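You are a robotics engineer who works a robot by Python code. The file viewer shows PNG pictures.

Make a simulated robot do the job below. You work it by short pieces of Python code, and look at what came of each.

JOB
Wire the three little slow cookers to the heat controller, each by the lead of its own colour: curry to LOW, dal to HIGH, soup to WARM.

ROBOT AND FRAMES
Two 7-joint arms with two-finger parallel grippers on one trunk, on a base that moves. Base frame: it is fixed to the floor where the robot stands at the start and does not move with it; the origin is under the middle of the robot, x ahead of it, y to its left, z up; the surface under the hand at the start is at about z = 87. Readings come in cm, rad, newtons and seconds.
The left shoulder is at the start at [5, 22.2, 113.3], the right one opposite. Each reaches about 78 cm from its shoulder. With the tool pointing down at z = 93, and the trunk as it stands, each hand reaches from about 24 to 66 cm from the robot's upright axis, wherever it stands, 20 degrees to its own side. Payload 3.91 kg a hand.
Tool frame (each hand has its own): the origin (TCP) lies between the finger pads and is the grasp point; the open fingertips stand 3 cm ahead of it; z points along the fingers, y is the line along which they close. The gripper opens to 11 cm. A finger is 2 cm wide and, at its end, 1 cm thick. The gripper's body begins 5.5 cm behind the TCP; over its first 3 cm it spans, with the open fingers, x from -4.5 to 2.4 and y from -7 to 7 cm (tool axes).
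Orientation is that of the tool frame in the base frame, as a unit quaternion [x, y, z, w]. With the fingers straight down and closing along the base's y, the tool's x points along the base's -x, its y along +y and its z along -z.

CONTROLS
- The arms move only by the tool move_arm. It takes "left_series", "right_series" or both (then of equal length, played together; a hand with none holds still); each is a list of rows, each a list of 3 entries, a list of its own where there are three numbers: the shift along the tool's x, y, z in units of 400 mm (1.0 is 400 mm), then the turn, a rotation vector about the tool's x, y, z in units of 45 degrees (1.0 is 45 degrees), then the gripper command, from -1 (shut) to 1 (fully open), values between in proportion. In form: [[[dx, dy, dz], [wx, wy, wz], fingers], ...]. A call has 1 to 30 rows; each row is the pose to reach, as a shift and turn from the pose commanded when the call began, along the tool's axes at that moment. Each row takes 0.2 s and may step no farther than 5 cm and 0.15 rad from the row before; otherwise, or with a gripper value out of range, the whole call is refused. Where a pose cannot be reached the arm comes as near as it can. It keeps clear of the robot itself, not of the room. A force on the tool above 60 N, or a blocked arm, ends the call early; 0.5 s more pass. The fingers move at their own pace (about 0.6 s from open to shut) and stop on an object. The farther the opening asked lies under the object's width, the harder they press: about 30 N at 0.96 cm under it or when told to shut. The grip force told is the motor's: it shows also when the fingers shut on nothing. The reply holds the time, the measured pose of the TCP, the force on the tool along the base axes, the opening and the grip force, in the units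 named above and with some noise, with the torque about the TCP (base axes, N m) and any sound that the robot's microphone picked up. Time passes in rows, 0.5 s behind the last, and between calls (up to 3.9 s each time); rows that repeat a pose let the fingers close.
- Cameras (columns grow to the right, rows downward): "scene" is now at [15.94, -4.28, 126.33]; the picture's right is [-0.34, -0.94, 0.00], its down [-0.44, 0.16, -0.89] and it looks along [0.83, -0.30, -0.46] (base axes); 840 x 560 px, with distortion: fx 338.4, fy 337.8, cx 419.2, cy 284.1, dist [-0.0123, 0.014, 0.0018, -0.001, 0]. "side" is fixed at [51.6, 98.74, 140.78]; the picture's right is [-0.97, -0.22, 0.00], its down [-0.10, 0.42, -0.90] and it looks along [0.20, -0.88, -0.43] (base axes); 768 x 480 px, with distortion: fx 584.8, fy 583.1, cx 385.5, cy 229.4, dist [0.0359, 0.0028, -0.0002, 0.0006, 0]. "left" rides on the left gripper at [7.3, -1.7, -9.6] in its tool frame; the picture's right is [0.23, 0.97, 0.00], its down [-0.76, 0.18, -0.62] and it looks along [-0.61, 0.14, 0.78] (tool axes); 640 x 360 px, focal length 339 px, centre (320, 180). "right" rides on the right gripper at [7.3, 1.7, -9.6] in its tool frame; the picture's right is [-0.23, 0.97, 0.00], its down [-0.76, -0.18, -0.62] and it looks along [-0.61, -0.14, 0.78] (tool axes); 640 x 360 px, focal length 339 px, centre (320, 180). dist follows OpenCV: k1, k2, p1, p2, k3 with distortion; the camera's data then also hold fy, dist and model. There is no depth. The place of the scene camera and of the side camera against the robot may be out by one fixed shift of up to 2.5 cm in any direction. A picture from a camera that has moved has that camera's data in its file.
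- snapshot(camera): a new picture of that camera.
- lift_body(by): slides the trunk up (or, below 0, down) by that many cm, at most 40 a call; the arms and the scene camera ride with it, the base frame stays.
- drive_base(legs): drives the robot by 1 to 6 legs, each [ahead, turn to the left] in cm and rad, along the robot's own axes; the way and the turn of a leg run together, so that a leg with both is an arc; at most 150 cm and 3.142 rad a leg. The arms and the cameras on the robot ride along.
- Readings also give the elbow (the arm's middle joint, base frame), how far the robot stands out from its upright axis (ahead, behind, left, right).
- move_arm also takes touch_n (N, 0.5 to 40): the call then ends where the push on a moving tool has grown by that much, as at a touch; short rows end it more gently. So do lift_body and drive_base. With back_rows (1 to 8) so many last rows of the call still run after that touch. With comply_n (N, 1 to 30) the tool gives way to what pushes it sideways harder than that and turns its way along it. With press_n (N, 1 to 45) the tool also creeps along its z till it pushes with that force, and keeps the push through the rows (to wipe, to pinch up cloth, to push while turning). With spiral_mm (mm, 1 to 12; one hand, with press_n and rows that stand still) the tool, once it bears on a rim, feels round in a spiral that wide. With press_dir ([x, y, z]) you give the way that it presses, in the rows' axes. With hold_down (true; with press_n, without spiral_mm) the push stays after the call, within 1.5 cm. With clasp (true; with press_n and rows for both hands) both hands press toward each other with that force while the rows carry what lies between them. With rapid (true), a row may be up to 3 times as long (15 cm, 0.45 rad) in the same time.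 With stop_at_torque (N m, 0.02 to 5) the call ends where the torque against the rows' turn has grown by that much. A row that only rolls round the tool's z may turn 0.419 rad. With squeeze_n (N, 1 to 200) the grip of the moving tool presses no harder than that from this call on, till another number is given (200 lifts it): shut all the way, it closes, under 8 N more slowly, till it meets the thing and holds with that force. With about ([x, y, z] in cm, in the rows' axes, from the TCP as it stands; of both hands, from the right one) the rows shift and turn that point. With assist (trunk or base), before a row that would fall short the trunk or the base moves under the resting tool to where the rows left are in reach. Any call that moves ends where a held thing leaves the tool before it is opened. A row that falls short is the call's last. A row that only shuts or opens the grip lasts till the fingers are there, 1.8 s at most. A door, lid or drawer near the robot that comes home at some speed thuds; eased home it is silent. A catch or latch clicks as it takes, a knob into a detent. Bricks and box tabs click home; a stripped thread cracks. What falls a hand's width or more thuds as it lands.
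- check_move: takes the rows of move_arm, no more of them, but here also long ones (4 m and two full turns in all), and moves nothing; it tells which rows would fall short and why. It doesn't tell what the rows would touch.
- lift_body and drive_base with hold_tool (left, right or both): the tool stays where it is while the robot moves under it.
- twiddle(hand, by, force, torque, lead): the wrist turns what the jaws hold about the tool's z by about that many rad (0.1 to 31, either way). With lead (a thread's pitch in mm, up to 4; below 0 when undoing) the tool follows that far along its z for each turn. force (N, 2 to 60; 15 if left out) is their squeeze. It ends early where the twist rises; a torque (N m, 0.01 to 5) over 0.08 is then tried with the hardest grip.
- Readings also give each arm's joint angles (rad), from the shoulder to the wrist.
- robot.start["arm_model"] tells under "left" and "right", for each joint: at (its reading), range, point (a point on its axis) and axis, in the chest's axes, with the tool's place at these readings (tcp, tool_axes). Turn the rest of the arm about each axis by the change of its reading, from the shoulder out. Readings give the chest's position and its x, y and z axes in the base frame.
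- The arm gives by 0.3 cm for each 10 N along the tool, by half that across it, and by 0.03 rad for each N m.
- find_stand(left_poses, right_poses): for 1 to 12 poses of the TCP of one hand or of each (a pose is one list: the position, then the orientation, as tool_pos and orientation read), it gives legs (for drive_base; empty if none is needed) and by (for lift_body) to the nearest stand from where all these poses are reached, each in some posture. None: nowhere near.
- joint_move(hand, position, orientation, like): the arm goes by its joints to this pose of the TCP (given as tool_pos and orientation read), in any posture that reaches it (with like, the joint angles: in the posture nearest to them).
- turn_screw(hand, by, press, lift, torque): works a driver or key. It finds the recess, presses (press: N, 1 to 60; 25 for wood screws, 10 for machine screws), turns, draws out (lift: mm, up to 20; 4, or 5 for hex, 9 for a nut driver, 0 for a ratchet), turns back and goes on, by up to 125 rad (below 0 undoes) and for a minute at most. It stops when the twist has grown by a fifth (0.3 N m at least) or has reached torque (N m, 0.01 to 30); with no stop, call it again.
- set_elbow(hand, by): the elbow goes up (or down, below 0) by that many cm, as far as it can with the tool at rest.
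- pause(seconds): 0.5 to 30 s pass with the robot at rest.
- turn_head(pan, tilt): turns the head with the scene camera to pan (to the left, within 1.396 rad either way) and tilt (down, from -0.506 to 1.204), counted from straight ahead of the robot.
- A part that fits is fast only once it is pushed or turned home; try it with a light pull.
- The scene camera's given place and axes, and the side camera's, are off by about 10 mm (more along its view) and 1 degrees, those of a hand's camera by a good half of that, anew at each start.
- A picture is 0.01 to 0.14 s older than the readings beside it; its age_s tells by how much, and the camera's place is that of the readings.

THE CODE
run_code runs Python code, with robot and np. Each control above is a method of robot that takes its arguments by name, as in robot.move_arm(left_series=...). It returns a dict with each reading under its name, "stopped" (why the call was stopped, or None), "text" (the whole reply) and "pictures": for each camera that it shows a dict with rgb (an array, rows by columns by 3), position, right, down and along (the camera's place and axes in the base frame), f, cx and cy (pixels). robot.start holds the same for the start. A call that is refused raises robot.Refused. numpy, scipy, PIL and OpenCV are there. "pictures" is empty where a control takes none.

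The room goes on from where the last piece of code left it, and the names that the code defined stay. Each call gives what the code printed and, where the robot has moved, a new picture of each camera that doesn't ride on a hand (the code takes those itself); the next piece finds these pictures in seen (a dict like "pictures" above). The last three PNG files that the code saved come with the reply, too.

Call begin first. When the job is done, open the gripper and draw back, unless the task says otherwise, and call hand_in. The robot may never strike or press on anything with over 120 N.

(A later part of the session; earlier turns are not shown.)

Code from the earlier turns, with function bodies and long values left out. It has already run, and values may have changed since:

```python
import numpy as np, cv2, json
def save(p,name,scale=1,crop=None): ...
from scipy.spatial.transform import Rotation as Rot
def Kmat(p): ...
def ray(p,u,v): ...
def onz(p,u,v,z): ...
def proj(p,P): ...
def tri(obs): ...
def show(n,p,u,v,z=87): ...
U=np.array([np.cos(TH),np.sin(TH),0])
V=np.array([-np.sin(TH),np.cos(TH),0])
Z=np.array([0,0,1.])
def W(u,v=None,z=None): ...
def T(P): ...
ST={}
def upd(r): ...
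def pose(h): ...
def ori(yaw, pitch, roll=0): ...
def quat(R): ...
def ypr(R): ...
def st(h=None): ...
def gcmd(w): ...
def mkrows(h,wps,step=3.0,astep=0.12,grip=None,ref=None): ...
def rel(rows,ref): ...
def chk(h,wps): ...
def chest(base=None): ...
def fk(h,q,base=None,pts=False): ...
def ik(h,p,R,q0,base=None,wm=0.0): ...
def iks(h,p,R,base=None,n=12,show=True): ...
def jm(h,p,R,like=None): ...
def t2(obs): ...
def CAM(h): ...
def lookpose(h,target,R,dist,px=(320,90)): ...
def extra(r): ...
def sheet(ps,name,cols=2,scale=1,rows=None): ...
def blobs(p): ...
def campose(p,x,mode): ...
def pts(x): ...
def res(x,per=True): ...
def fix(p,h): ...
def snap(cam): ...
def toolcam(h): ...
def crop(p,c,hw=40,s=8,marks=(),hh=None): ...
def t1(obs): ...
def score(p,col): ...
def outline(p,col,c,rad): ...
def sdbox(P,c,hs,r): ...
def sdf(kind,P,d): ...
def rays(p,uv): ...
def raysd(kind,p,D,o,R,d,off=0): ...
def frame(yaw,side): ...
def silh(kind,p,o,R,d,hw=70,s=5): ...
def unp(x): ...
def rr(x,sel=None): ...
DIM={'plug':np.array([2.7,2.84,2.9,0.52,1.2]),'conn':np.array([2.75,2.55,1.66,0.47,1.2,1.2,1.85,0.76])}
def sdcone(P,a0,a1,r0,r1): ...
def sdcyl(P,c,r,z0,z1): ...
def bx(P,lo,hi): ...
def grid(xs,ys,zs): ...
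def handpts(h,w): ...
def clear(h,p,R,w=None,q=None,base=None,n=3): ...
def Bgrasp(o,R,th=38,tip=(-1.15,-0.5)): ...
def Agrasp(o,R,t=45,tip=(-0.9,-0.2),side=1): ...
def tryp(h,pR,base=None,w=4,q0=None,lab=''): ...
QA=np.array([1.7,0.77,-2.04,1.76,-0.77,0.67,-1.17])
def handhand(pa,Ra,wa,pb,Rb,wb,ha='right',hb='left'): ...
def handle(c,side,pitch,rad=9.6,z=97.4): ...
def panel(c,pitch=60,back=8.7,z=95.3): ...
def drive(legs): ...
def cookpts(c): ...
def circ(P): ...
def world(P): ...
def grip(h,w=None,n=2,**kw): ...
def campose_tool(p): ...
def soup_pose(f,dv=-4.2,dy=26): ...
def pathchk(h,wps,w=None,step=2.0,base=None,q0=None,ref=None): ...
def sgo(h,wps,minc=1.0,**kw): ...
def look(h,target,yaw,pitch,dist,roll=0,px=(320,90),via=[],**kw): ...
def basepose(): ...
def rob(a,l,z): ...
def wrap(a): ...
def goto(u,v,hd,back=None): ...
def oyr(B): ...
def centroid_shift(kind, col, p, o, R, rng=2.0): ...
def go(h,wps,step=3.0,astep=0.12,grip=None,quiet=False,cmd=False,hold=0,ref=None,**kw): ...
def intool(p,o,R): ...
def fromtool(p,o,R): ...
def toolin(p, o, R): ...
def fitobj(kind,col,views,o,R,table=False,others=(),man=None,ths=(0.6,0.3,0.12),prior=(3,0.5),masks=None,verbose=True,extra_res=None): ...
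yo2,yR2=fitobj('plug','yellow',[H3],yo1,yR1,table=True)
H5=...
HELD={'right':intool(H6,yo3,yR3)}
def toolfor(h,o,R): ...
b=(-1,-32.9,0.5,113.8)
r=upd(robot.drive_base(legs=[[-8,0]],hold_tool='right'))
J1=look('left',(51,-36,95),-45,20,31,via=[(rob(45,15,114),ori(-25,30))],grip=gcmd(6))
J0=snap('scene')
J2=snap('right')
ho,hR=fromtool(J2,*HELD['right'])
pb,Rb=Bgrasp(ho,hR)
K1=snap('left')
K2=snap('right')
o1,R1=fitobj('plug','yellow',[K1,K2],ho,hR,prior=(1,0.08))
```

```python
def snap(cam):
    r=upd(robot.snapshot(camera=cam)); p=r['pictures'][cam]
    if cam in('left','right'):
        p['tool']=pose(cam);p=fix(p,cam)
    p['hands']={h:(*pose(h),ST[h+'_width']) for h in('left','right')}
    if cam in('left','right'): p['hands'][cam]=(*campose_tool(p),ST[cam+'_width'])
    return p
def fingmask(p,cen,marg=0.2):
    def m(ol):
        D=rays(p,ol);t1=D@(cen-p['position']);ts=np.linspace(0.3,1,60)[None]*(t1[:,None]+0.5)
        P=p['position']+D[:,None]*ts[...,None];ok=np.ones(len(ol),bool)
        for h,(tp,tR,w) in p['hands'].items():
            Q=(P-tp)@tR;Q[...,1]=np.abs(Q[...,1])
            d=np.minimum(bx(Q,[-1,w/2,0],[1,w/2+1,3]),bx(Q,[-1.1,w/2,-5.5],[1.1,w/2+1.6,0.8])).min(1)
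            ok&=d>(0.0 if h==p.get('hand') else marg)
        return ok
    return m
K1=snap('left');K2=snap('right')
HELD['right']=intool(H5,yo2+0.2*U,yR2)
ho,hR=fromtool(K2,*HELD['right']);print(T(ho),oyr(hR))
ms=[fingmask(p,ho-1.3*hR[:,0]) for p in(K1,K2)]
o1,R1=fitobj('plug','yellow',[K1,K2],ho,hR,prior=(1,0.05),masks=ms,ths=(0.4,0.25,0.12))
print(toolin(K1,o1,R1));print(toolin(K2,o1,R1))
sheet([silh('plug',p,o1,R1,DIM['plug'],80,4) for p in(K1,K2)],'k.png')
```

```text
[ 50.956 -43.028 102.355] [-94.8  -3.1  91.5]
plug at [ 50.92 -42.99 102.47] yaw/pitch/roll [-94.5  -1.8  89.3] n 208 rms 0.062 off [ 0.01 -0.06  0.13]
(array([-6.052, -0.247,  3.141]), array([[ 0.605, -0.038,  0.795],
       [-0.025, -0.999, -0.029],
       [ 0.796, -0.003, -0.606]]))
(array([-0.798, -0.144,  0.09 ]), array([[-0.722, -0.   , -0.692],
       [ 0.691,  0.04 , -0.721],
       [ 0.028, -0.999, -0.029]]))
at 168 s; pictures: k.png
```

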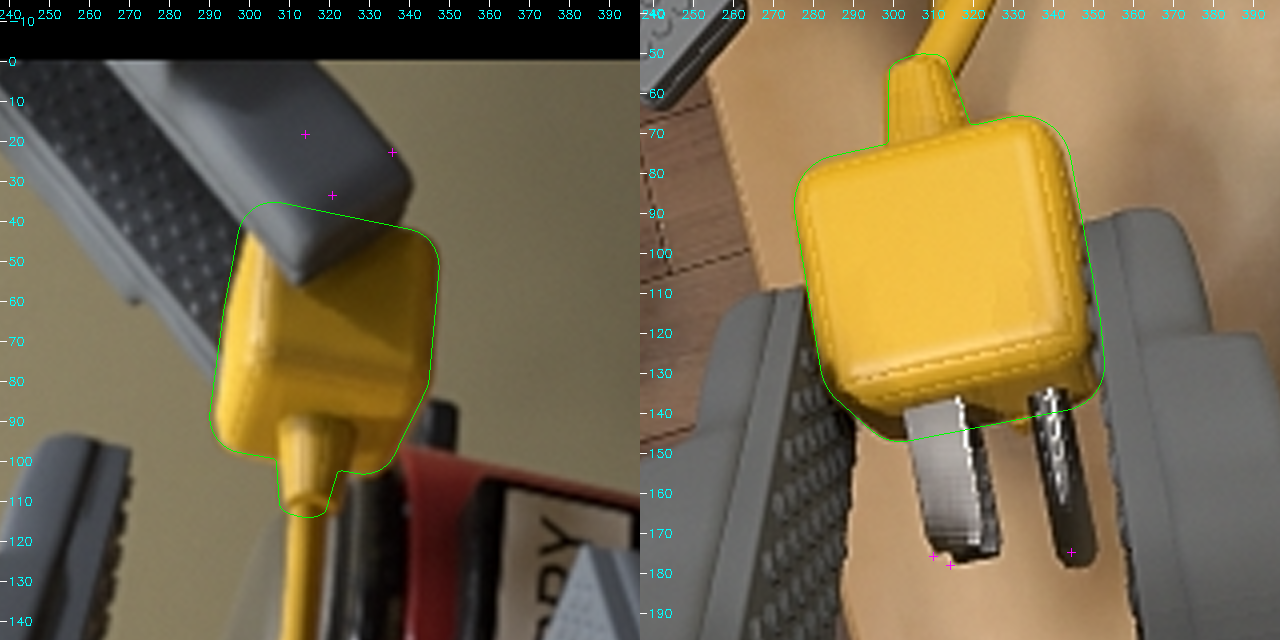

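```python
for sc_ in(0.93,0.95,0.97):
    DIM['plug']=np.array([2.7,2.84,2.9,0.52,1.2])*sc_
    o1,R1=fitobj('plug','yellow',[K1,K2],o1,R1,prior=(1,0.05),masks=ms,ths=(0.25,0.12))
DIM['plug']=np.array([2.6,2.72,2.8,0.5,1.15])
o1,R1=fitobj('plug','yellow',[K1,K2],o1,R1,prior=(1,0.05),masks=ms,ths=(0.25,0.12))
print(toolin(K2,o1,R1))
pb,Rb=Bgrasp(o1,R1)
print(handhand(*campose_tool(K2),2.9,pb,Rb,4.2))
r=go('left',[(pb-2.5*Rb[:,2],Rb)],ref=campose_tool(K1),grip=gcmd(4.2),step=0.8,touch_n=4)
robot.pause(seconds=0.5);K3=snap('left');K4=snap('right')
ms=[fingmask(p,o1-1.3*R1[:,0]) for p in(K3,K4)]
o2,R2=fitobj('plug','yellow',[K3,K4],o1,R1,prior=(1,0.05),masks=ms,ths=(0.3,0.12))
print(toolin(K3,o2,R2))
sheet([silh('plug',p,o2,R2,DIM['plug'],80,4) for p in(K3,K4)],'k.png')
```

```text
plug at [ 50.9  -42.78 102.39] yaw/pitch/roll [-94.2  -3.   87.8] n 204 rms 0.047 off [ 0.01  0.04 -0.16]
plug at [ 50.89 -42.85 102.4 ] yaw/pitch/roll [-94.5  -3.   86.8] n 208 rms 0.043 off [ 0.01  0.01 -0.11]
plug at [ 50.89 -42.9  102.42] yaw/pitch/roll [-95.   -3.   86.7] n 209 rms 0.045 off [ 0.03 -0.03 -0.04]
plug at [ 50.88 -42.88 102.41] yaw/pitch/roll [-94.9  -3.   86.7] n 209 rms 0.043 off [ 0.02 -0.02 -0.07]
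(array([-0.698, -0.076,  0.047]), array([[-0.707, -0.006, -0.707],
       [ 0.704,  0.086, -0.705],
       [ 0.065, -0.996, -0.056]]))
(np.float64(1.05), np.float64(6.13))
left uvz [ 48.51 -37.36 102.4 ] ypr [-49.2  -0.6 -85.6] F [ 0.   0.7 -0.9] Tq [ 0.    0.01 -0.02] w 4.18 g 0.1 q [ 1.45  0.61 -1.8   1.89 -0.86 -0.41 -2.36] elb [ 29.   5. 110.]
plug at [ 50.89 -42.97 102.5 ] yaw/pitch/roll [-94.8  -2.3  86.8] n 237 rms 0.047 off [-0.01 -0.05 -0.03]
(array([-3.086,  0.01 ,  1.112]), array([[ 0.617,  0.016,  0.787],
       [ 0.007, -1.   ,  0.014],
       [ 0.787, -0.003, -0.617]]))
at 170 s; pictures: scene, side, k.png
```

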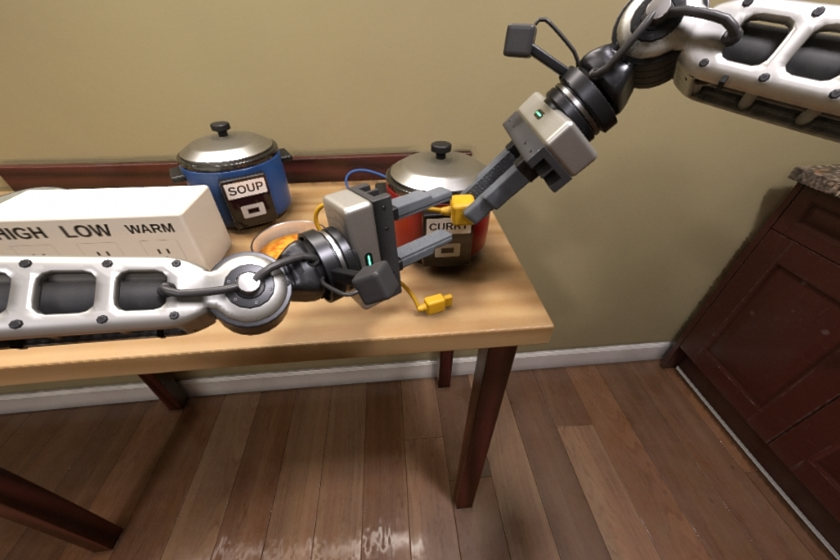

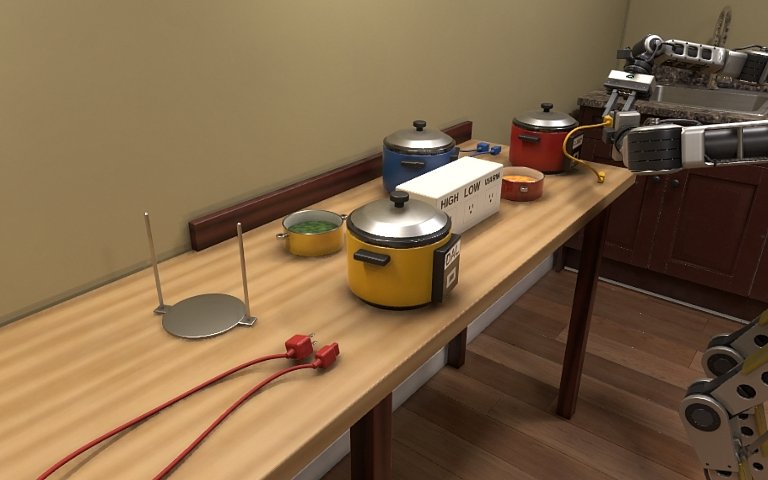

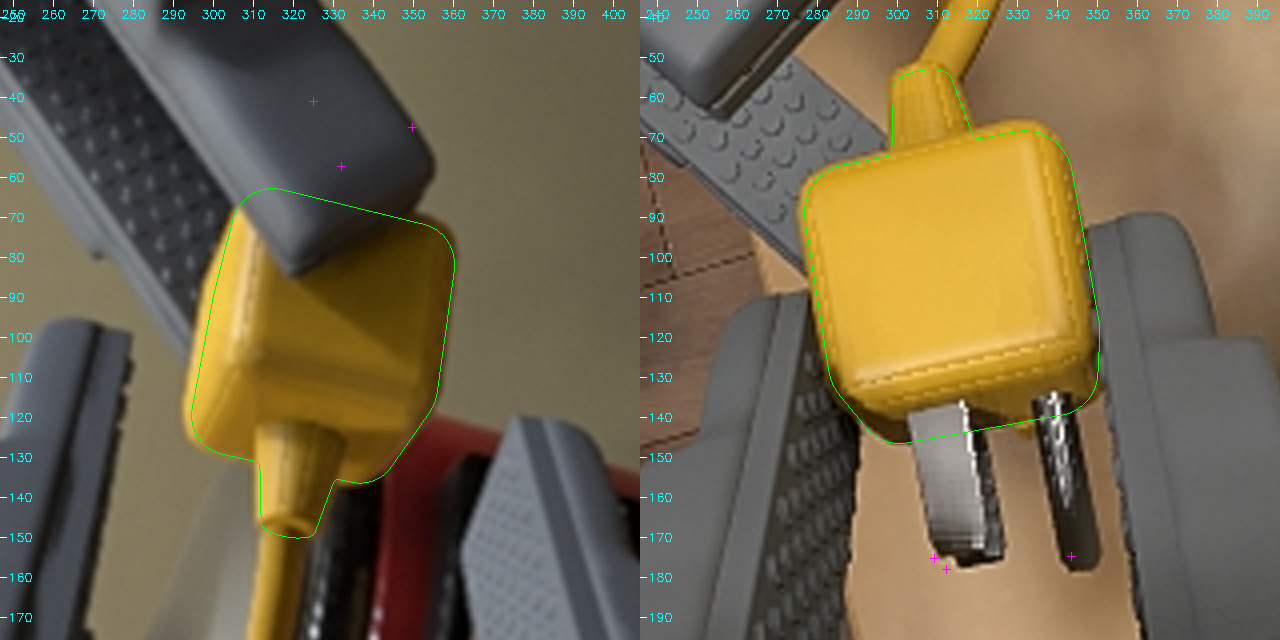

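```python
def gripcon(tp,tR,k,sy=0.08):
    def f(a,B):
        y=B.T@tR[:,1];o=[i for i in range(3) if i!=k]
        return np.r_[y[o]/0.004,((a-1.3*B[:,0]-tp)@tR[:,1])/sy]
    return f
o2,R2=fitobj('plug','yellow',[K3,K4],o2,R2,prior=(1,0.05),masks=ms,ths=(0.3,0.15),extra_res=gripcon(*campose_tool(K4),2,0.15))
pb,Rb=Bgrasp(o2,R2,tip=(-1.15,-0.55))
r=go('left',[(pb,Rb)],ref=campose_tool(K3),step=0.6,touch_n=3)
K5=snap('left');K6=snap('right')
if not r['stopped']:
    grip('left',None,3);st()
    K7=snap('left');K8=snap('right')
    sheet([crop(p,(320,115),80,3) for p in(K5,K6,K7,K8)],'k.png',4)
```

```text
plug at [ 50.96 -43.   102.46] yaw/pitch/roll [-94.5  -1.8  91.4] n 239 rms 0.055 off [ 0.   -0.07 -0.09]
left uvz [ 49.96 -39.27 102.07] ypr [ 29.3 -26.1 -87.9] F [0.1 0.4 0. ] Tq [-0.    0.01 -0.01] w 4.18 g 0.0 q [ 1.43  0.52 -1.79  1.79 -0.91 -0.42 -2.38] elb [ 30.   3. 109.]
left uvz [ 49.95 -39.26 102.08] ypr [ 29.3 -26.1 -87.9] F [-0.7 -0.6  1.8] Tq [-0.01 -0.04  0.04] w 2.69 g 29.8 q [ 1.43  0.52 -1.79  1.79 -0.91 -0.42 -2.38] elb [ 30.   3. 109.]
right uvz [ 50.9  -44.2  104.62] ypr [85.8 48.   1.7] F [-0.3  0.1 -1.5] Tq [-0.05  0.03 -0.03] w 2.9 g 30.0 q [ 1.58  0.77 -1.41  1.49 -1.07  1.2  -0.83] elb [ 27. -74. 114.]
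base uv [ -1.1 -32.6] hd 0.2 chest z 113.29 out [57.1, 29.3, 41.6, 48.3] t 172.3
at 172 s; pictures: scene, side, k.png
```

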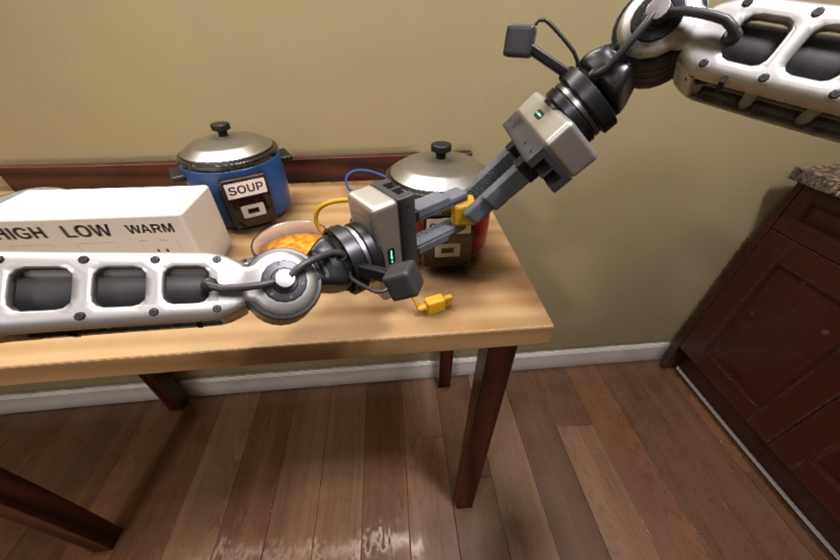

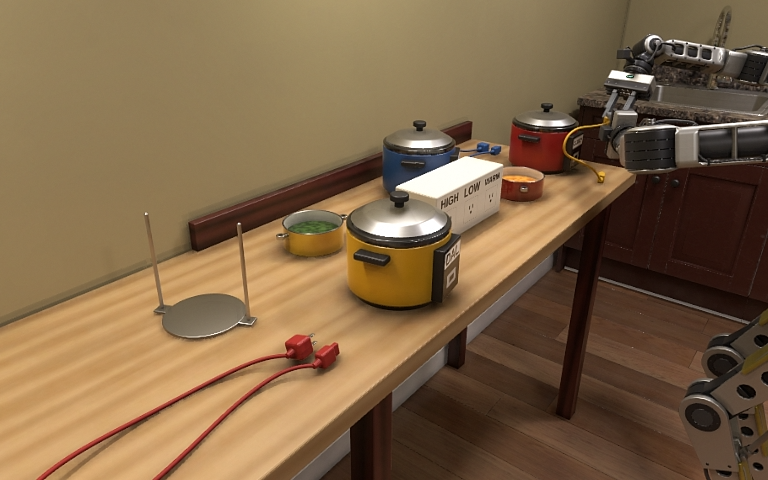

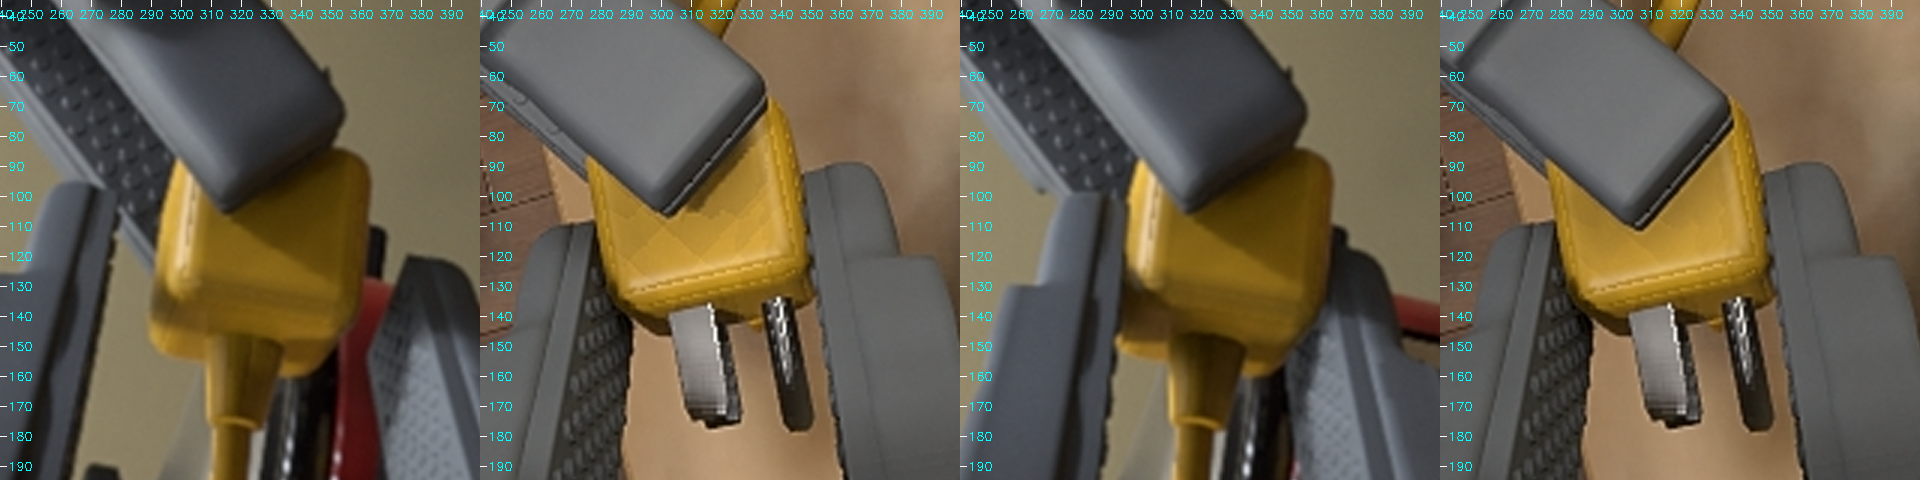

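```python
grip('right',4.4,3)
p,R=pose('right');go('right',[(p-4*R[:,2],R)],step=1,grip=gcmd(4.4))
grip('right',7,2)
robot.pause(seconds=0.5);K9=snap('left');K10=snap('right');st()
ms=[fingmask(p,o2-1.3*R2[:,0]) for p in(K9,K10)]
o3,R3=fitobj('plug','yellow',[K9,K10],o2,R2,prior=(1,0.05),masks=ms,ths=(0.3,0.15),extra_res=gripcon(*campose_tool(K9),1,0.15))
print(toolin(K9,o3,R3))
sheet([silh('plug',p,o3,R3,DIM['plug'],64,7) for p in(K9,K10)],'k.png')
```

```text
right uvz [ 50.6  -46.96 107.61] ypr [85.8 48.   1.7] F [-0.2  0.6  0.9] Tq [-0.02 -0.02  0.  ] w 4.39 g 0.2 q [ 1.63  0.82 -1.38  1.47 -1.03  1.29 -0.86] elb [ 26. -75. 115.]
left uvz [ 49.96 -39.25 102.04] ypr [ 29.3 -26.1 -87.9] F [ 0.6 -0.1  0.1] Tq [-0.01  0.   -0.01] w 2.69 g 30.3 q [ 1.43  0.52 -1.79  1.79 -0.91 -0.42 -2.38] elb [ 30.   3. 109.]
right uvz [ 50.62 -46.75 107.55] ypr [85.8 48.   1.7] F [-0.3  0.5 -0.8] Tq [-0.02 -0.01  0.01] w 6.98 g 0.0 q [ 1.63  0.82 -1.38  1.47 -1.03  1.29 -0.85] elb [ 26. -75. 115.]
base uv [ -1.1 -32.6] hd 0.2 chest z 113.29 out [56.8, 29.3, 41.6, 49.2] t 175.5
plug at [ 50.94 -42.96 102.51] yaw/pitch/roll [-93.8  -1.7  91.2] n 190 rms 0.050 off [ 0.1   0.09 -0.04]
(array([-1.255, -0.106, -0.727]), array([[ 0.606, -0.003,  0.796],
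       [-0.001, -1.   , -0.003],
       [ 0.796,  0.   , -0.606]]))
at 176 s; pictures: scene, side, k.png
```

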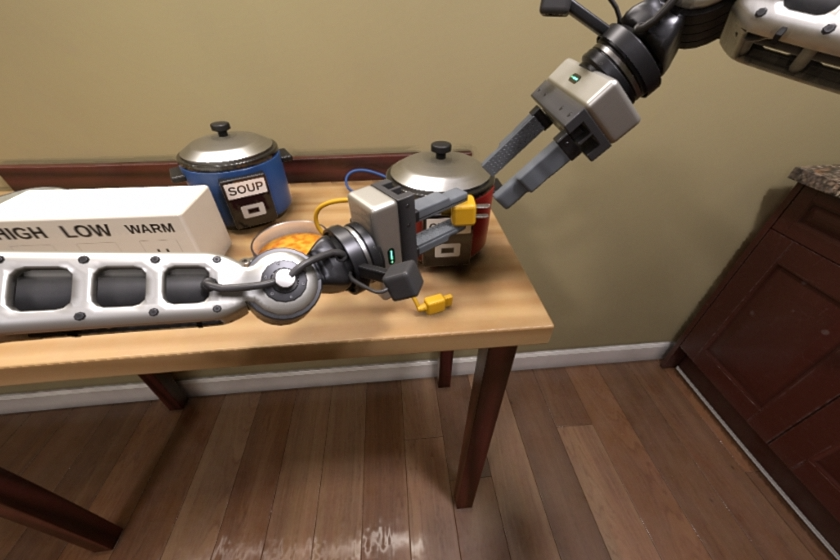

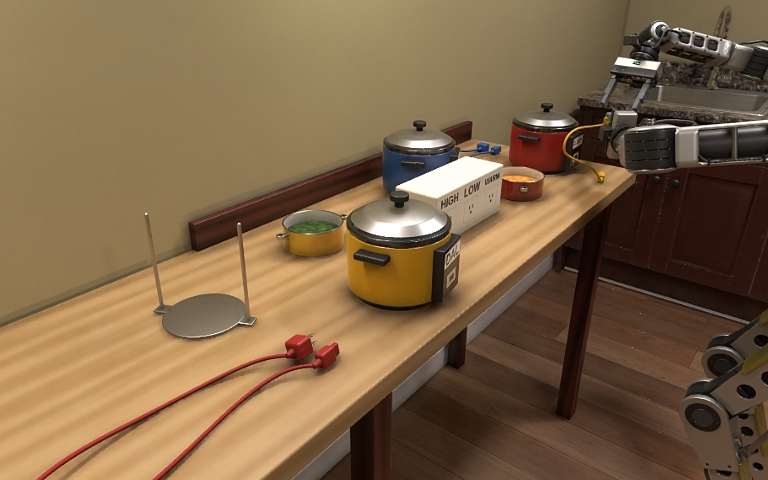

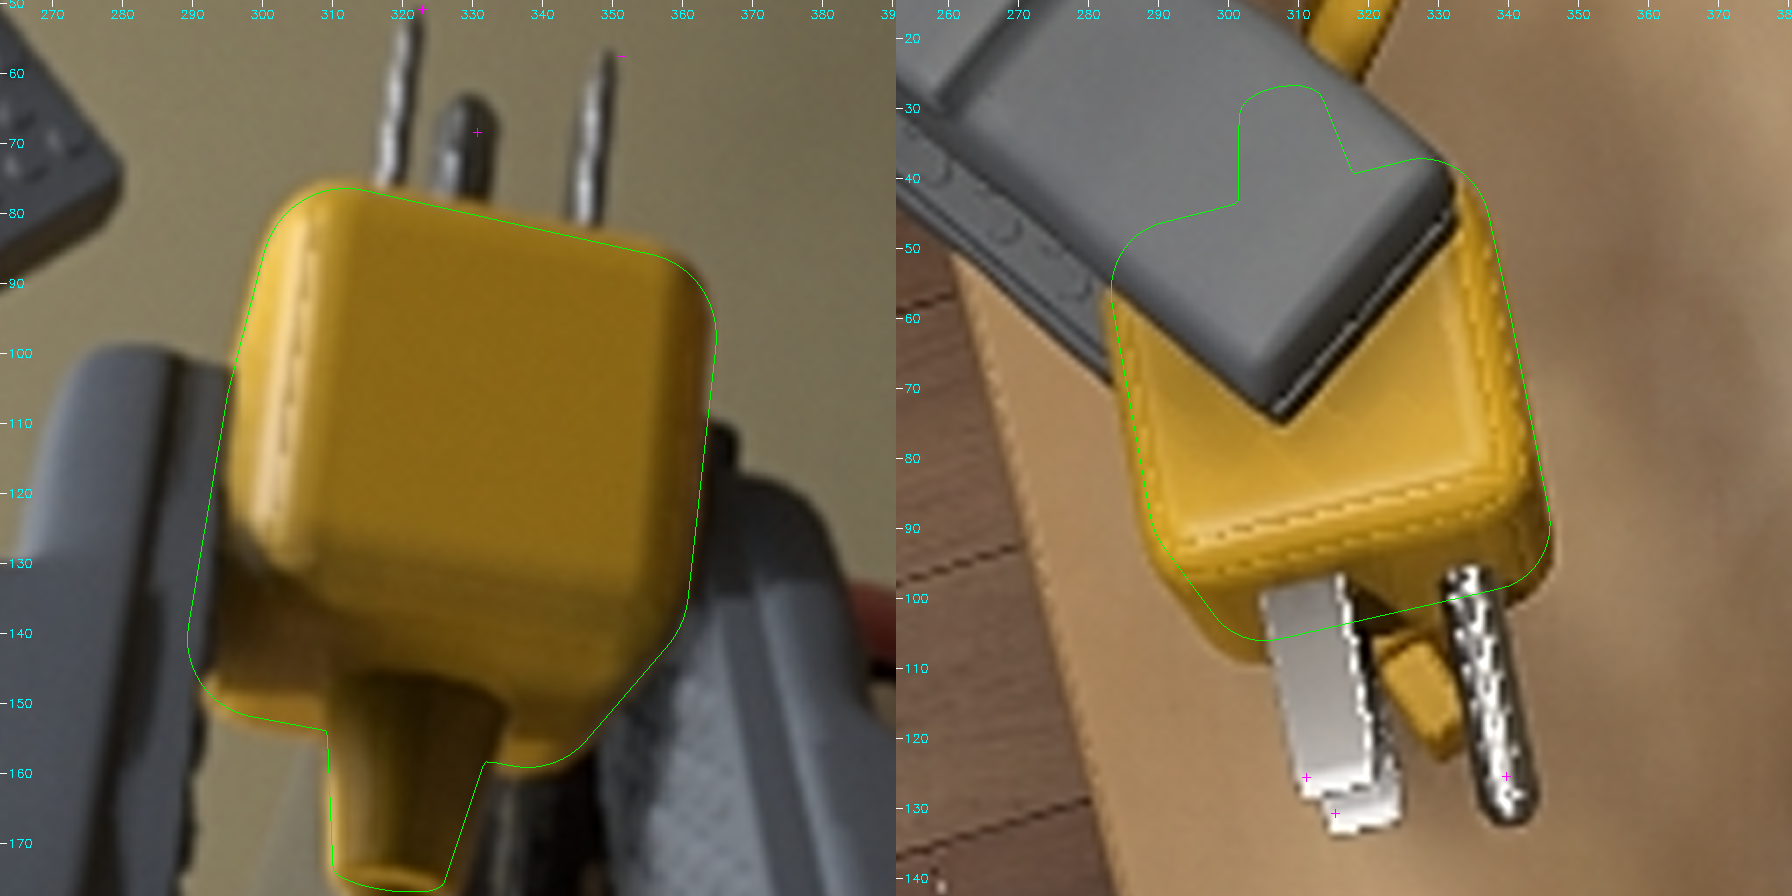

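```python
DIM['plug']=np.array([2.65,2.76,2.86,0.5,1.17])
PIN={'g':np.array([1.75,0,-0.72]),'bl':np.array([1.6,0.635,0.72]),'br':np.array([1.6,-0.635,0.72])}
man=[(0,'bl',(321.3,50.5)),(0,'br',(349.6,56.7)),(0,'g',(329.3,67.5)),(1,'bl',(310.7,128.5)),(1,'br',(314.7,133.6)),(1,'g',(339.8,128.3))]
o3,R3=fitobj('plug','yellow',[K9,K10],o3,R3,prior=(1,0.05),masks=ms,ths=(0.2,0.15),man=man,extra_res=gripcon(*campose_tool(K9),1,0.15))
for i,k,uv in man: print(i,k,proj([K9,K10][i],o3+R3@PIN[k])-uv)
HELD['left']=intool(K9,o3,R3);print(toolin(K9,o3,R3))
KREF=K9
p,R=pose('left')
sgo('left',[(p+V*11+Z*4+U*1,R)],step=0.8)
sgo('right',[(W(50,-49,100),ori(95,42))])
robot.pause(seconds=0.5);L1=snap('right');save(L1,'l.png',2,(0,0,640,260))
```

```text
plug at [ 51.1  -43.04 102.56] yaw/pitch/roll [-93.2  -2.   91.1] n 185 rms 0.046 off [ 0.18 -0.07  0.06]
0 bl [ 0.269 -0.718]
0 br [ 0.146 -0.42 ]
0 g [-0.027  0.86 ]
1 bl [ 3.224 -1.263]
1 br [ 3.109 -1.214]
1 g [ 3.778 -1.759]
(array([-1.315, -0.141, -0.568]), array([[ 0.598, -0.007,  0.802],
       [-0.006, -1.   , -0.004],
       [ 0.802, -0.002, -0.598]]))
path left err 0.00 margin 0.62 [(6.2, 'curry:fin'), (8.1, 'table:body'), (9.5, 'rbowl:body'), (10.4, 'curry:body')] qend [ 1.25  0.87 -1.44  1.89 -1.46 -0.08 -1.91]
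left uvz [ 51.08 -28.22 106.12] ypr [ 29.3 -26.1 -87.9] F [-0.   0.3 -1. ] Tq [-0.04  0.01  0.02] w 2.69 g 30.4 q [ 1.13  0.84 -1.29  1.88 -1.36  0.   -2.07] elb [ 23.  10. 105.]
path right err 0.00 margin 0.71 [(4.0, 'curry:fin'), (6.9, 'curry:body'), (10.1, 'table:fin'), (12.5, 'curry:cam')] qend [ 1.44  0.84 -1.39  1.37 -0.9   1.3  -1.22]
right uvz [ 50.05 -49.1  100.03] ypr [95.1 41.9  0.3] F [-0.3 -0.5 -0.1] Tq [-0.03 -0.    0.02] w 6.98 g 0.1 q [ 1.41  0.84 -1.34  1.38 -0.93  1.31 -1.21] elb [ 25. -76. 111.]
at 181 s; pictures: scene, side, l.png
```

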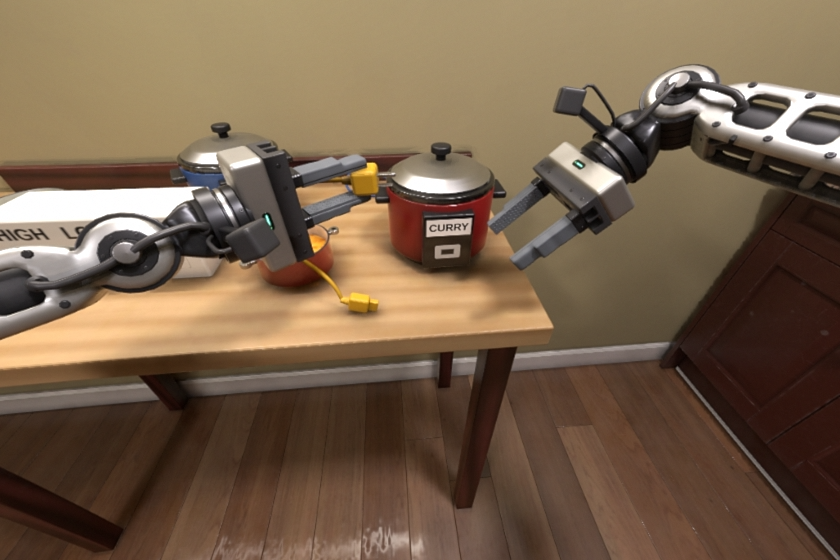

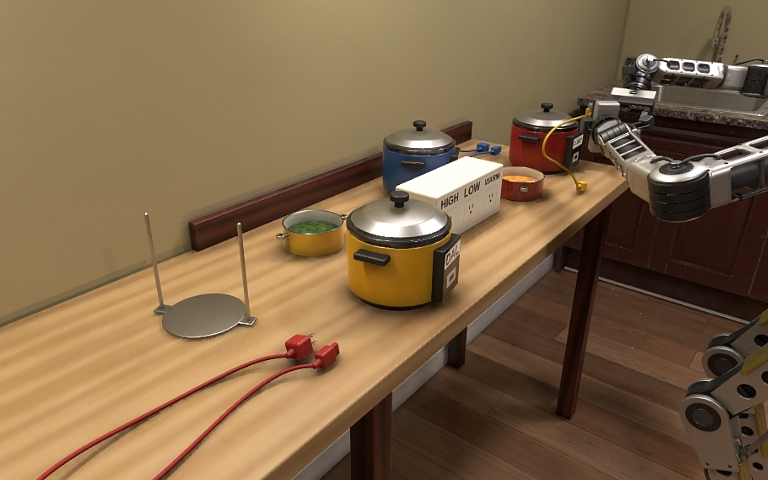

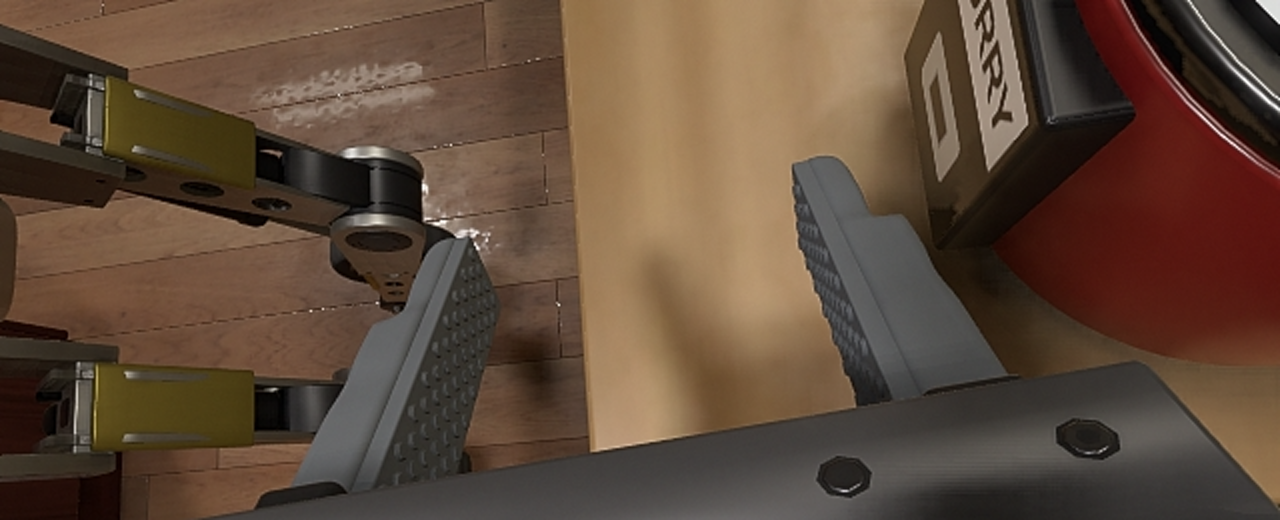

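```python
p,R=pose('left')
sgo('left',[(p+Z*5+U*1.5,R)],step=0.8)
L0=snap('scene');save(L0,'l0.png',3,(220,130,500,350))
def hh(h,pR,w=None):
    o='left' if h=='right' else 'right'
    return handhand(*pR,ST[h+'_width'] if w is None else w,*pose(o),ST[o+'_width'],h,o)
tgt=lookpose('right',W(52,-30,88.4),ori(90,30),22);print(T(tgt[0]),hh('right',tgt),clear('right',*tgt))
for t in(45,50): g=Agrasp(W(51.5,-31.5,88.4),frame(-95,1),t);print(hh('right',g,3),clear('right',*g,3))
```

```text
path left err 0.00 margin 0.63 [(10.4, 'rbowl:body'), (10.5, 'curry:fin'), (13.2, 'table:body'), (15.4, 'rbowl:fin')] qend [ 1.42  0.85 -1.47  1.85 -1.47 -0.03 -1.77]
left uvz [ 52.51 -28.26 111.04] ypr [ 29.3 -26.1 -87.9] F [ 0.3 -0.5  0.1] Tq [-0.    0.01  0.02] w 2.69 g 29.8 q [ 1.17  0.8  -1.15  1.85 -1.65  0.16 -1.72] elb [ 24.  10. 105.]
[ 52.299 -38.564  94.847] (np.float64(9.76), np.float64(9.74)) [(-0.7, 'curry:body'), (0.6, 'curry:fin'), (5.0, 'curry:cam')]
(np.float64(3.74), np.float64(3.81)) [(0.2, 'curry:body'), (0.4, 'table:fin'), (3.9, 'table:body')]
(np.float64(5.1), np.float64(4.9)) [(0.2, 'curry:body'), (0.3, 'table:fin'), (3.1, 'table:body')]
at 183 s; pictures: scene, side, l0.png
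```

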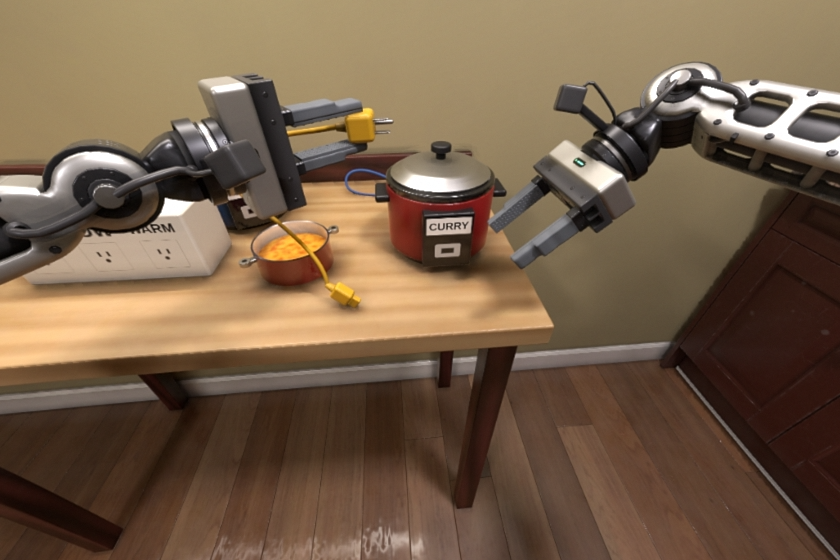

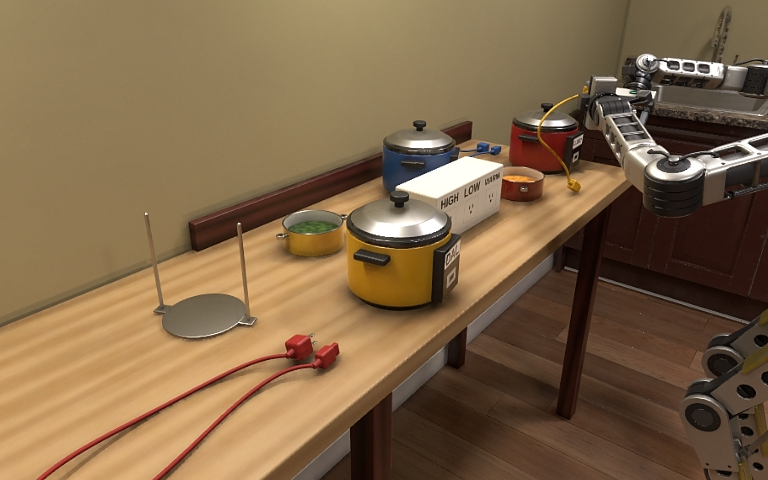

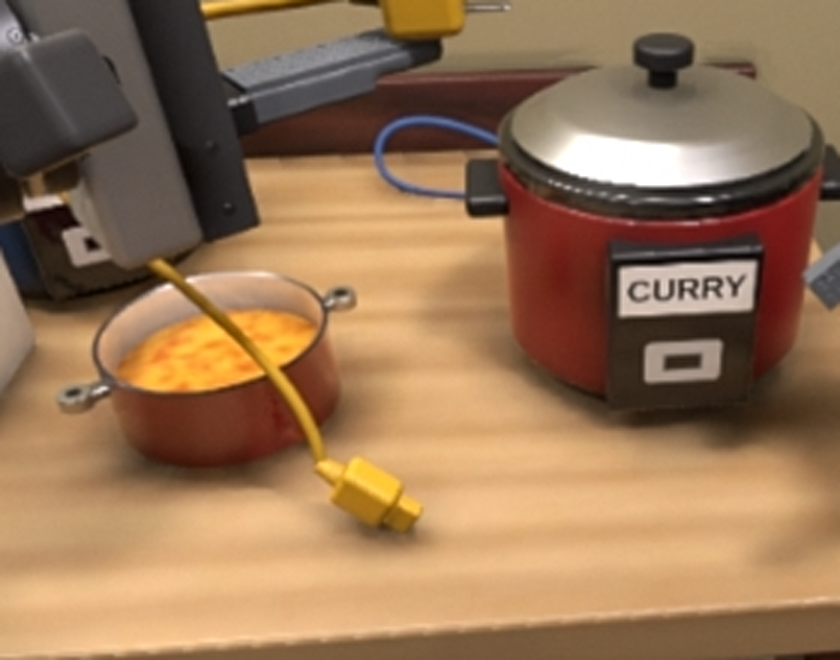

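```python
p,R=pose('left')
sgo('left',[(p+V*7-U*1.0,R),(p+V*8-U*1.0-Z*4.5,R)],step=0.8)
L0=snap('scene');save(L0,'l0.png',3,(180,130,460,350))
tgt=lookpose('right',W(51.5,-22,88.4),ori(85,28),24);print(T(tgt[0]),hh('right',tgt),clear('right',*tgt))
```

```text
path left err 0.00 margin 0.63 [(9.7, 'rbowl:body'), (11.9, 'table:body'), (12.6, 'rbowl:fin'), (12.7, 'ctrl:body')] qend [ 0.51  0.61 -0.3   1.85 -1.46  0.69 -2.3 ]
left uvz [ 51.59 -20.27 106.68] ypr [ 29.3 -26.1 -87.9] F [-0.1  0.7  0.4] Tq [ 0.02 -0.01 -0.01] w 2.69 g 29.6 q [ 0.72  0.87 -0.7   1.84 -1.07  0.39 -2.47] elb [18. 12. 99.]
[ 51.104 -32.038  96.094] (np.float64(10.9), np.float64(11.65)) [(0.6, 'curry:body'), (2.3, 'curry:fin'), (5.6, 'curry:wrist')]
at 187 s; pictures: scene, side, l0.png
```

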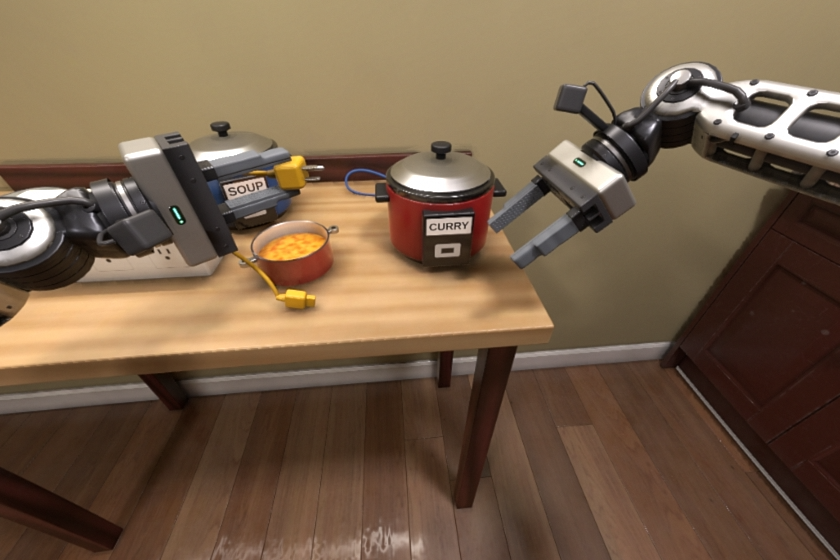

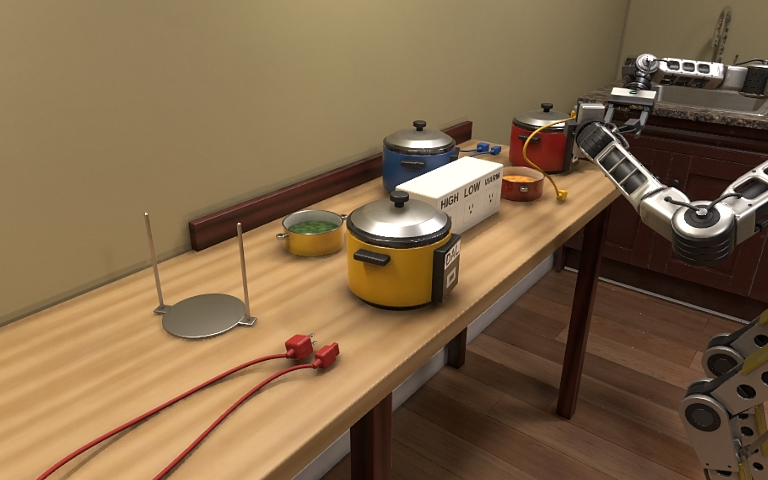

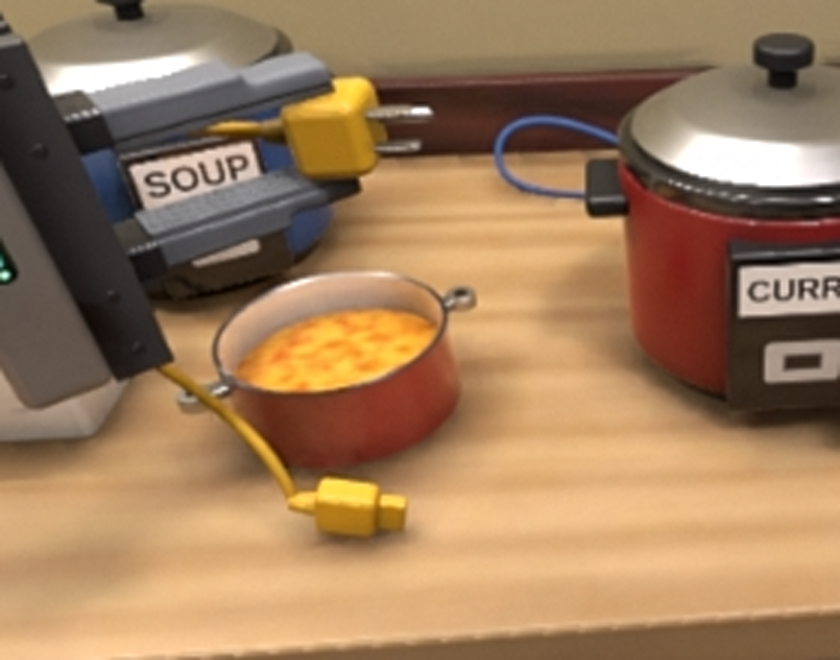

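```python
print('head est',T(onz(L0,297,299,88.4)))
tgt=lookpose('right',W(51.0,-21.5,88.4),ori(80,30),24)
sgo('right',[(W(48,-46,101),ori(85,35)),tgt],step=2,minc=1.0,grip=gcmd(5))
robot.pause(seconds=0.5);L1=snap('right');save(L1,'l.png',2,(0,0,640,260))
```

```text
head est [ 54.423 -18.571  88.4  ]
path right err 0.00 margin 0.82 [(2.5, 'curry:body'), (5.0, 'curry:fin'), (7.0, 'table:fin'), (8.0, 'curry:wrist')] qend [ 1.15  0.56 -1.22  1.58 -1.34  0.78 -0.69]
right uvz [ 49.94 -31.08  96.64] ypr [80.2 30.3 -0.2] F [ 0.3 -0.7 -0.3] Tq [-0.03 -0.01 -0.01] w 5.02 g 0.0 q [ 1.33  0.6  -1.46  1.57 -1.13  0.65 -0.76] elb [ 29. -70. 107.]
at 189 s; pictures: scene, side, l.png
```

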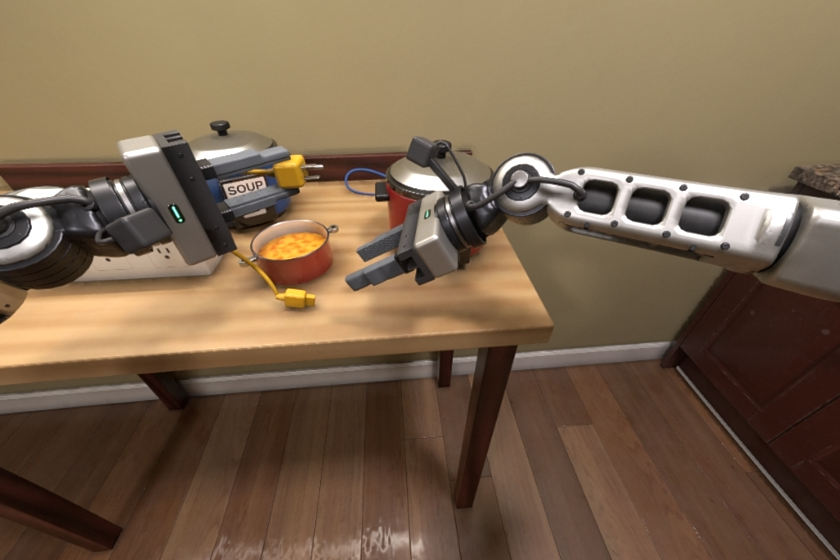

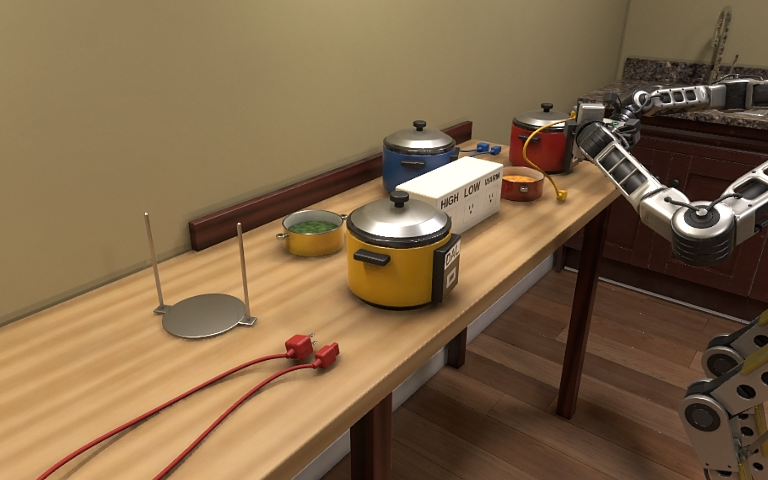

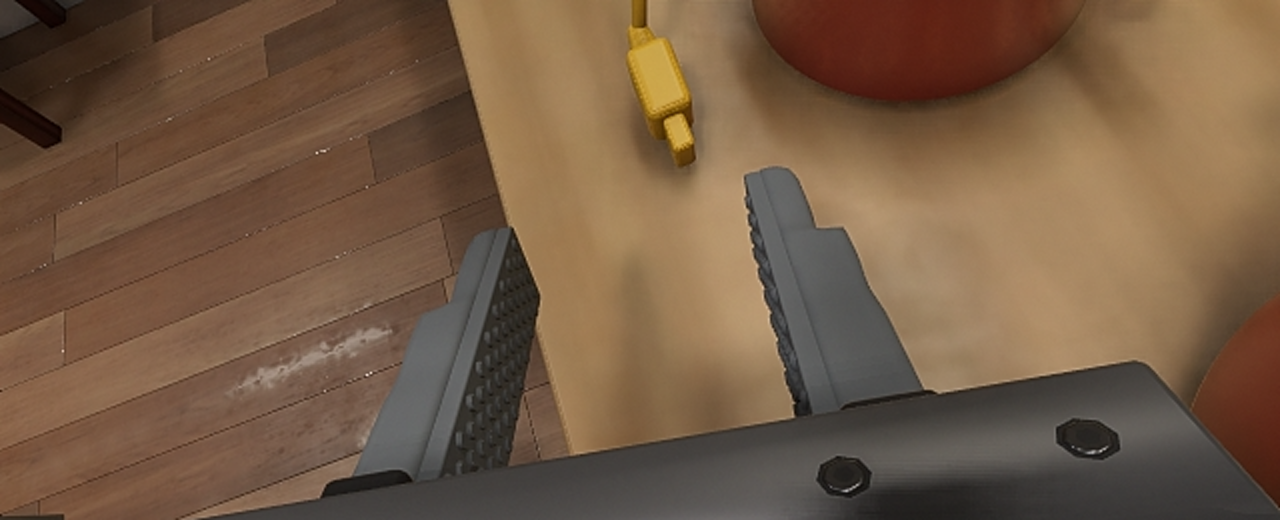

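```python
DIM['conn']=np.array([2.68,2.5,1.62,0.46,1.17,1.18,1.8,0.74])
c0=onz(L1,337,59,88.6);cR=frame(-90,1);c0[2]=88.35
co1,cR1=fitobj('conn','yellow',[L1],c0,cR,table=True)
ATIP={'plug':(-0.9,-0.2),'conn':(-0.65,-0.15)};BTIP={'plug':(-1.15,-0.5),'conn':(-1.3,-0.3)}
print('hand-over gap',handhand(*Agrasp(co1,cR1,48,ATIP['conn']),1.65,*Bgrasp(co1,cR1,38,BTIP['conn']),2.5))
pa,Ra=Agrasp(co1,cR1,48,ATIP['conn'])
print(hh('right',(pa,Ra),3.2),hh('right',(pa-3*Ra[:,2],Ra),3.2),clear('right',pa,Ra,3.2))
save(silh('conn',L1,co1,cR1,DIM['conn'],50,6),'l.png')
```

```text
conn at [ 52.64 -20.1   88.35] yaw/pitch/roll [-89.6   0.   90. ] n 87 rms 0.030 off []
hand-over gap (np.float64(0.27), np.float64(6.92))
(np.float64(-0.03), np.float64(-0.45)) (np.float64(0.89), np.float64(0.83)) [(0.4, 'table:fin'), (2.1, 'curry:body'), (2.8, 'curry:wrist')]
at 189 s; pictures: l.png
```

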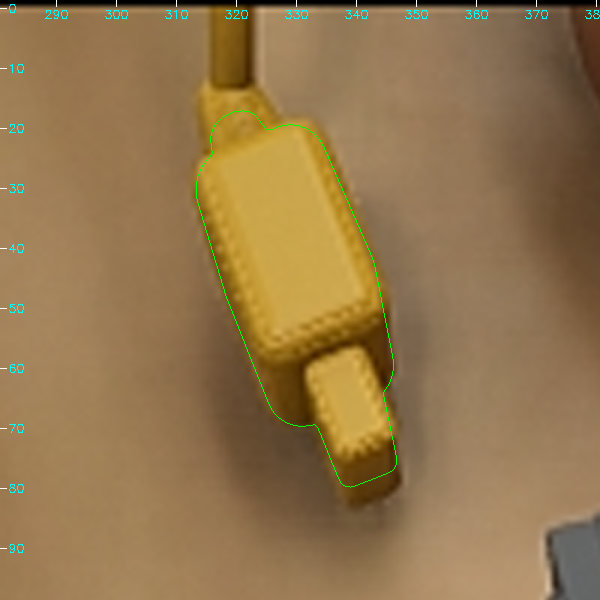

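```python
def held_pose(h):
    p,R=pose(h);a,B=HELD[h];return p+R@a,R@B
o,R=held_pose('left');print(T(o),oyr(R))
Rn=Rot.from_rotvec(-np.radians(12)*U).as_matrix()@R;print(oyr(Rn))
sgo('left',[toolfor('left',o+Z*2+V*1.0,Rn)],step=0.8,astep=0.05)
L1=snap('right')
co1,cR1=fitobj('conn','yellow',[L1],co1,cR1,prior=(1,0.15),extra_res=lambda a,B:np.array([(a[2]-88.35)/0.05]))
pa,Ra=Agrasp(co1,frame(oyr(cR1)[0],1),57,ATIP['conn'])
print(hh('right',(pa,Ra),3.2),hh('right',(pa-3*Ra[:,2],Ra),3.2),clear('right',pa,Ra,3.2))
save(silh('conn',L1,co1,cR1,DIM['conn'],50,6),'l.png')
```

```text
[ 52.602 -24.053 106.981] [-93.1  -2.2  91. ]
[-93.2 -14.1  91.7]
path left err 0.00 margin 0.64 [(9.5, 'rbowl:body'), (10.6, 'table:body'), (11.3, 'table:fore'), (12.4, 'table:wrist')] qend [ 0.43  0.43 -0.14  1.83 -1.4   0.74 -2.36]
left uvz [ 51.49 -19.3  107.86] ypr [  4.3 -22.7 -76.4] F [-0.7  0.3  0.1] Tq [-0.01 -0.    0.01] w 2.69 g 29.5 q [ 0.56  0.75 -0.49  1.82 -0.92  0.42 -2.62] elb [17.  9. 95.]
conn at [ 52.6  -20.43  88.35] yaw/pitch/roll [-89.6  18.4  91. ] n 116 rms 0.043 off []
(np.float64(3.77), np.float64(3.44)) (np.float64(4.69), np.float64(4.55)) [(0.3, 'table:fin'), (1.1, 'curry:wrist'), (1.2, 'curry:body')]
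at 191 s; pictures: scene, side, l.png
```

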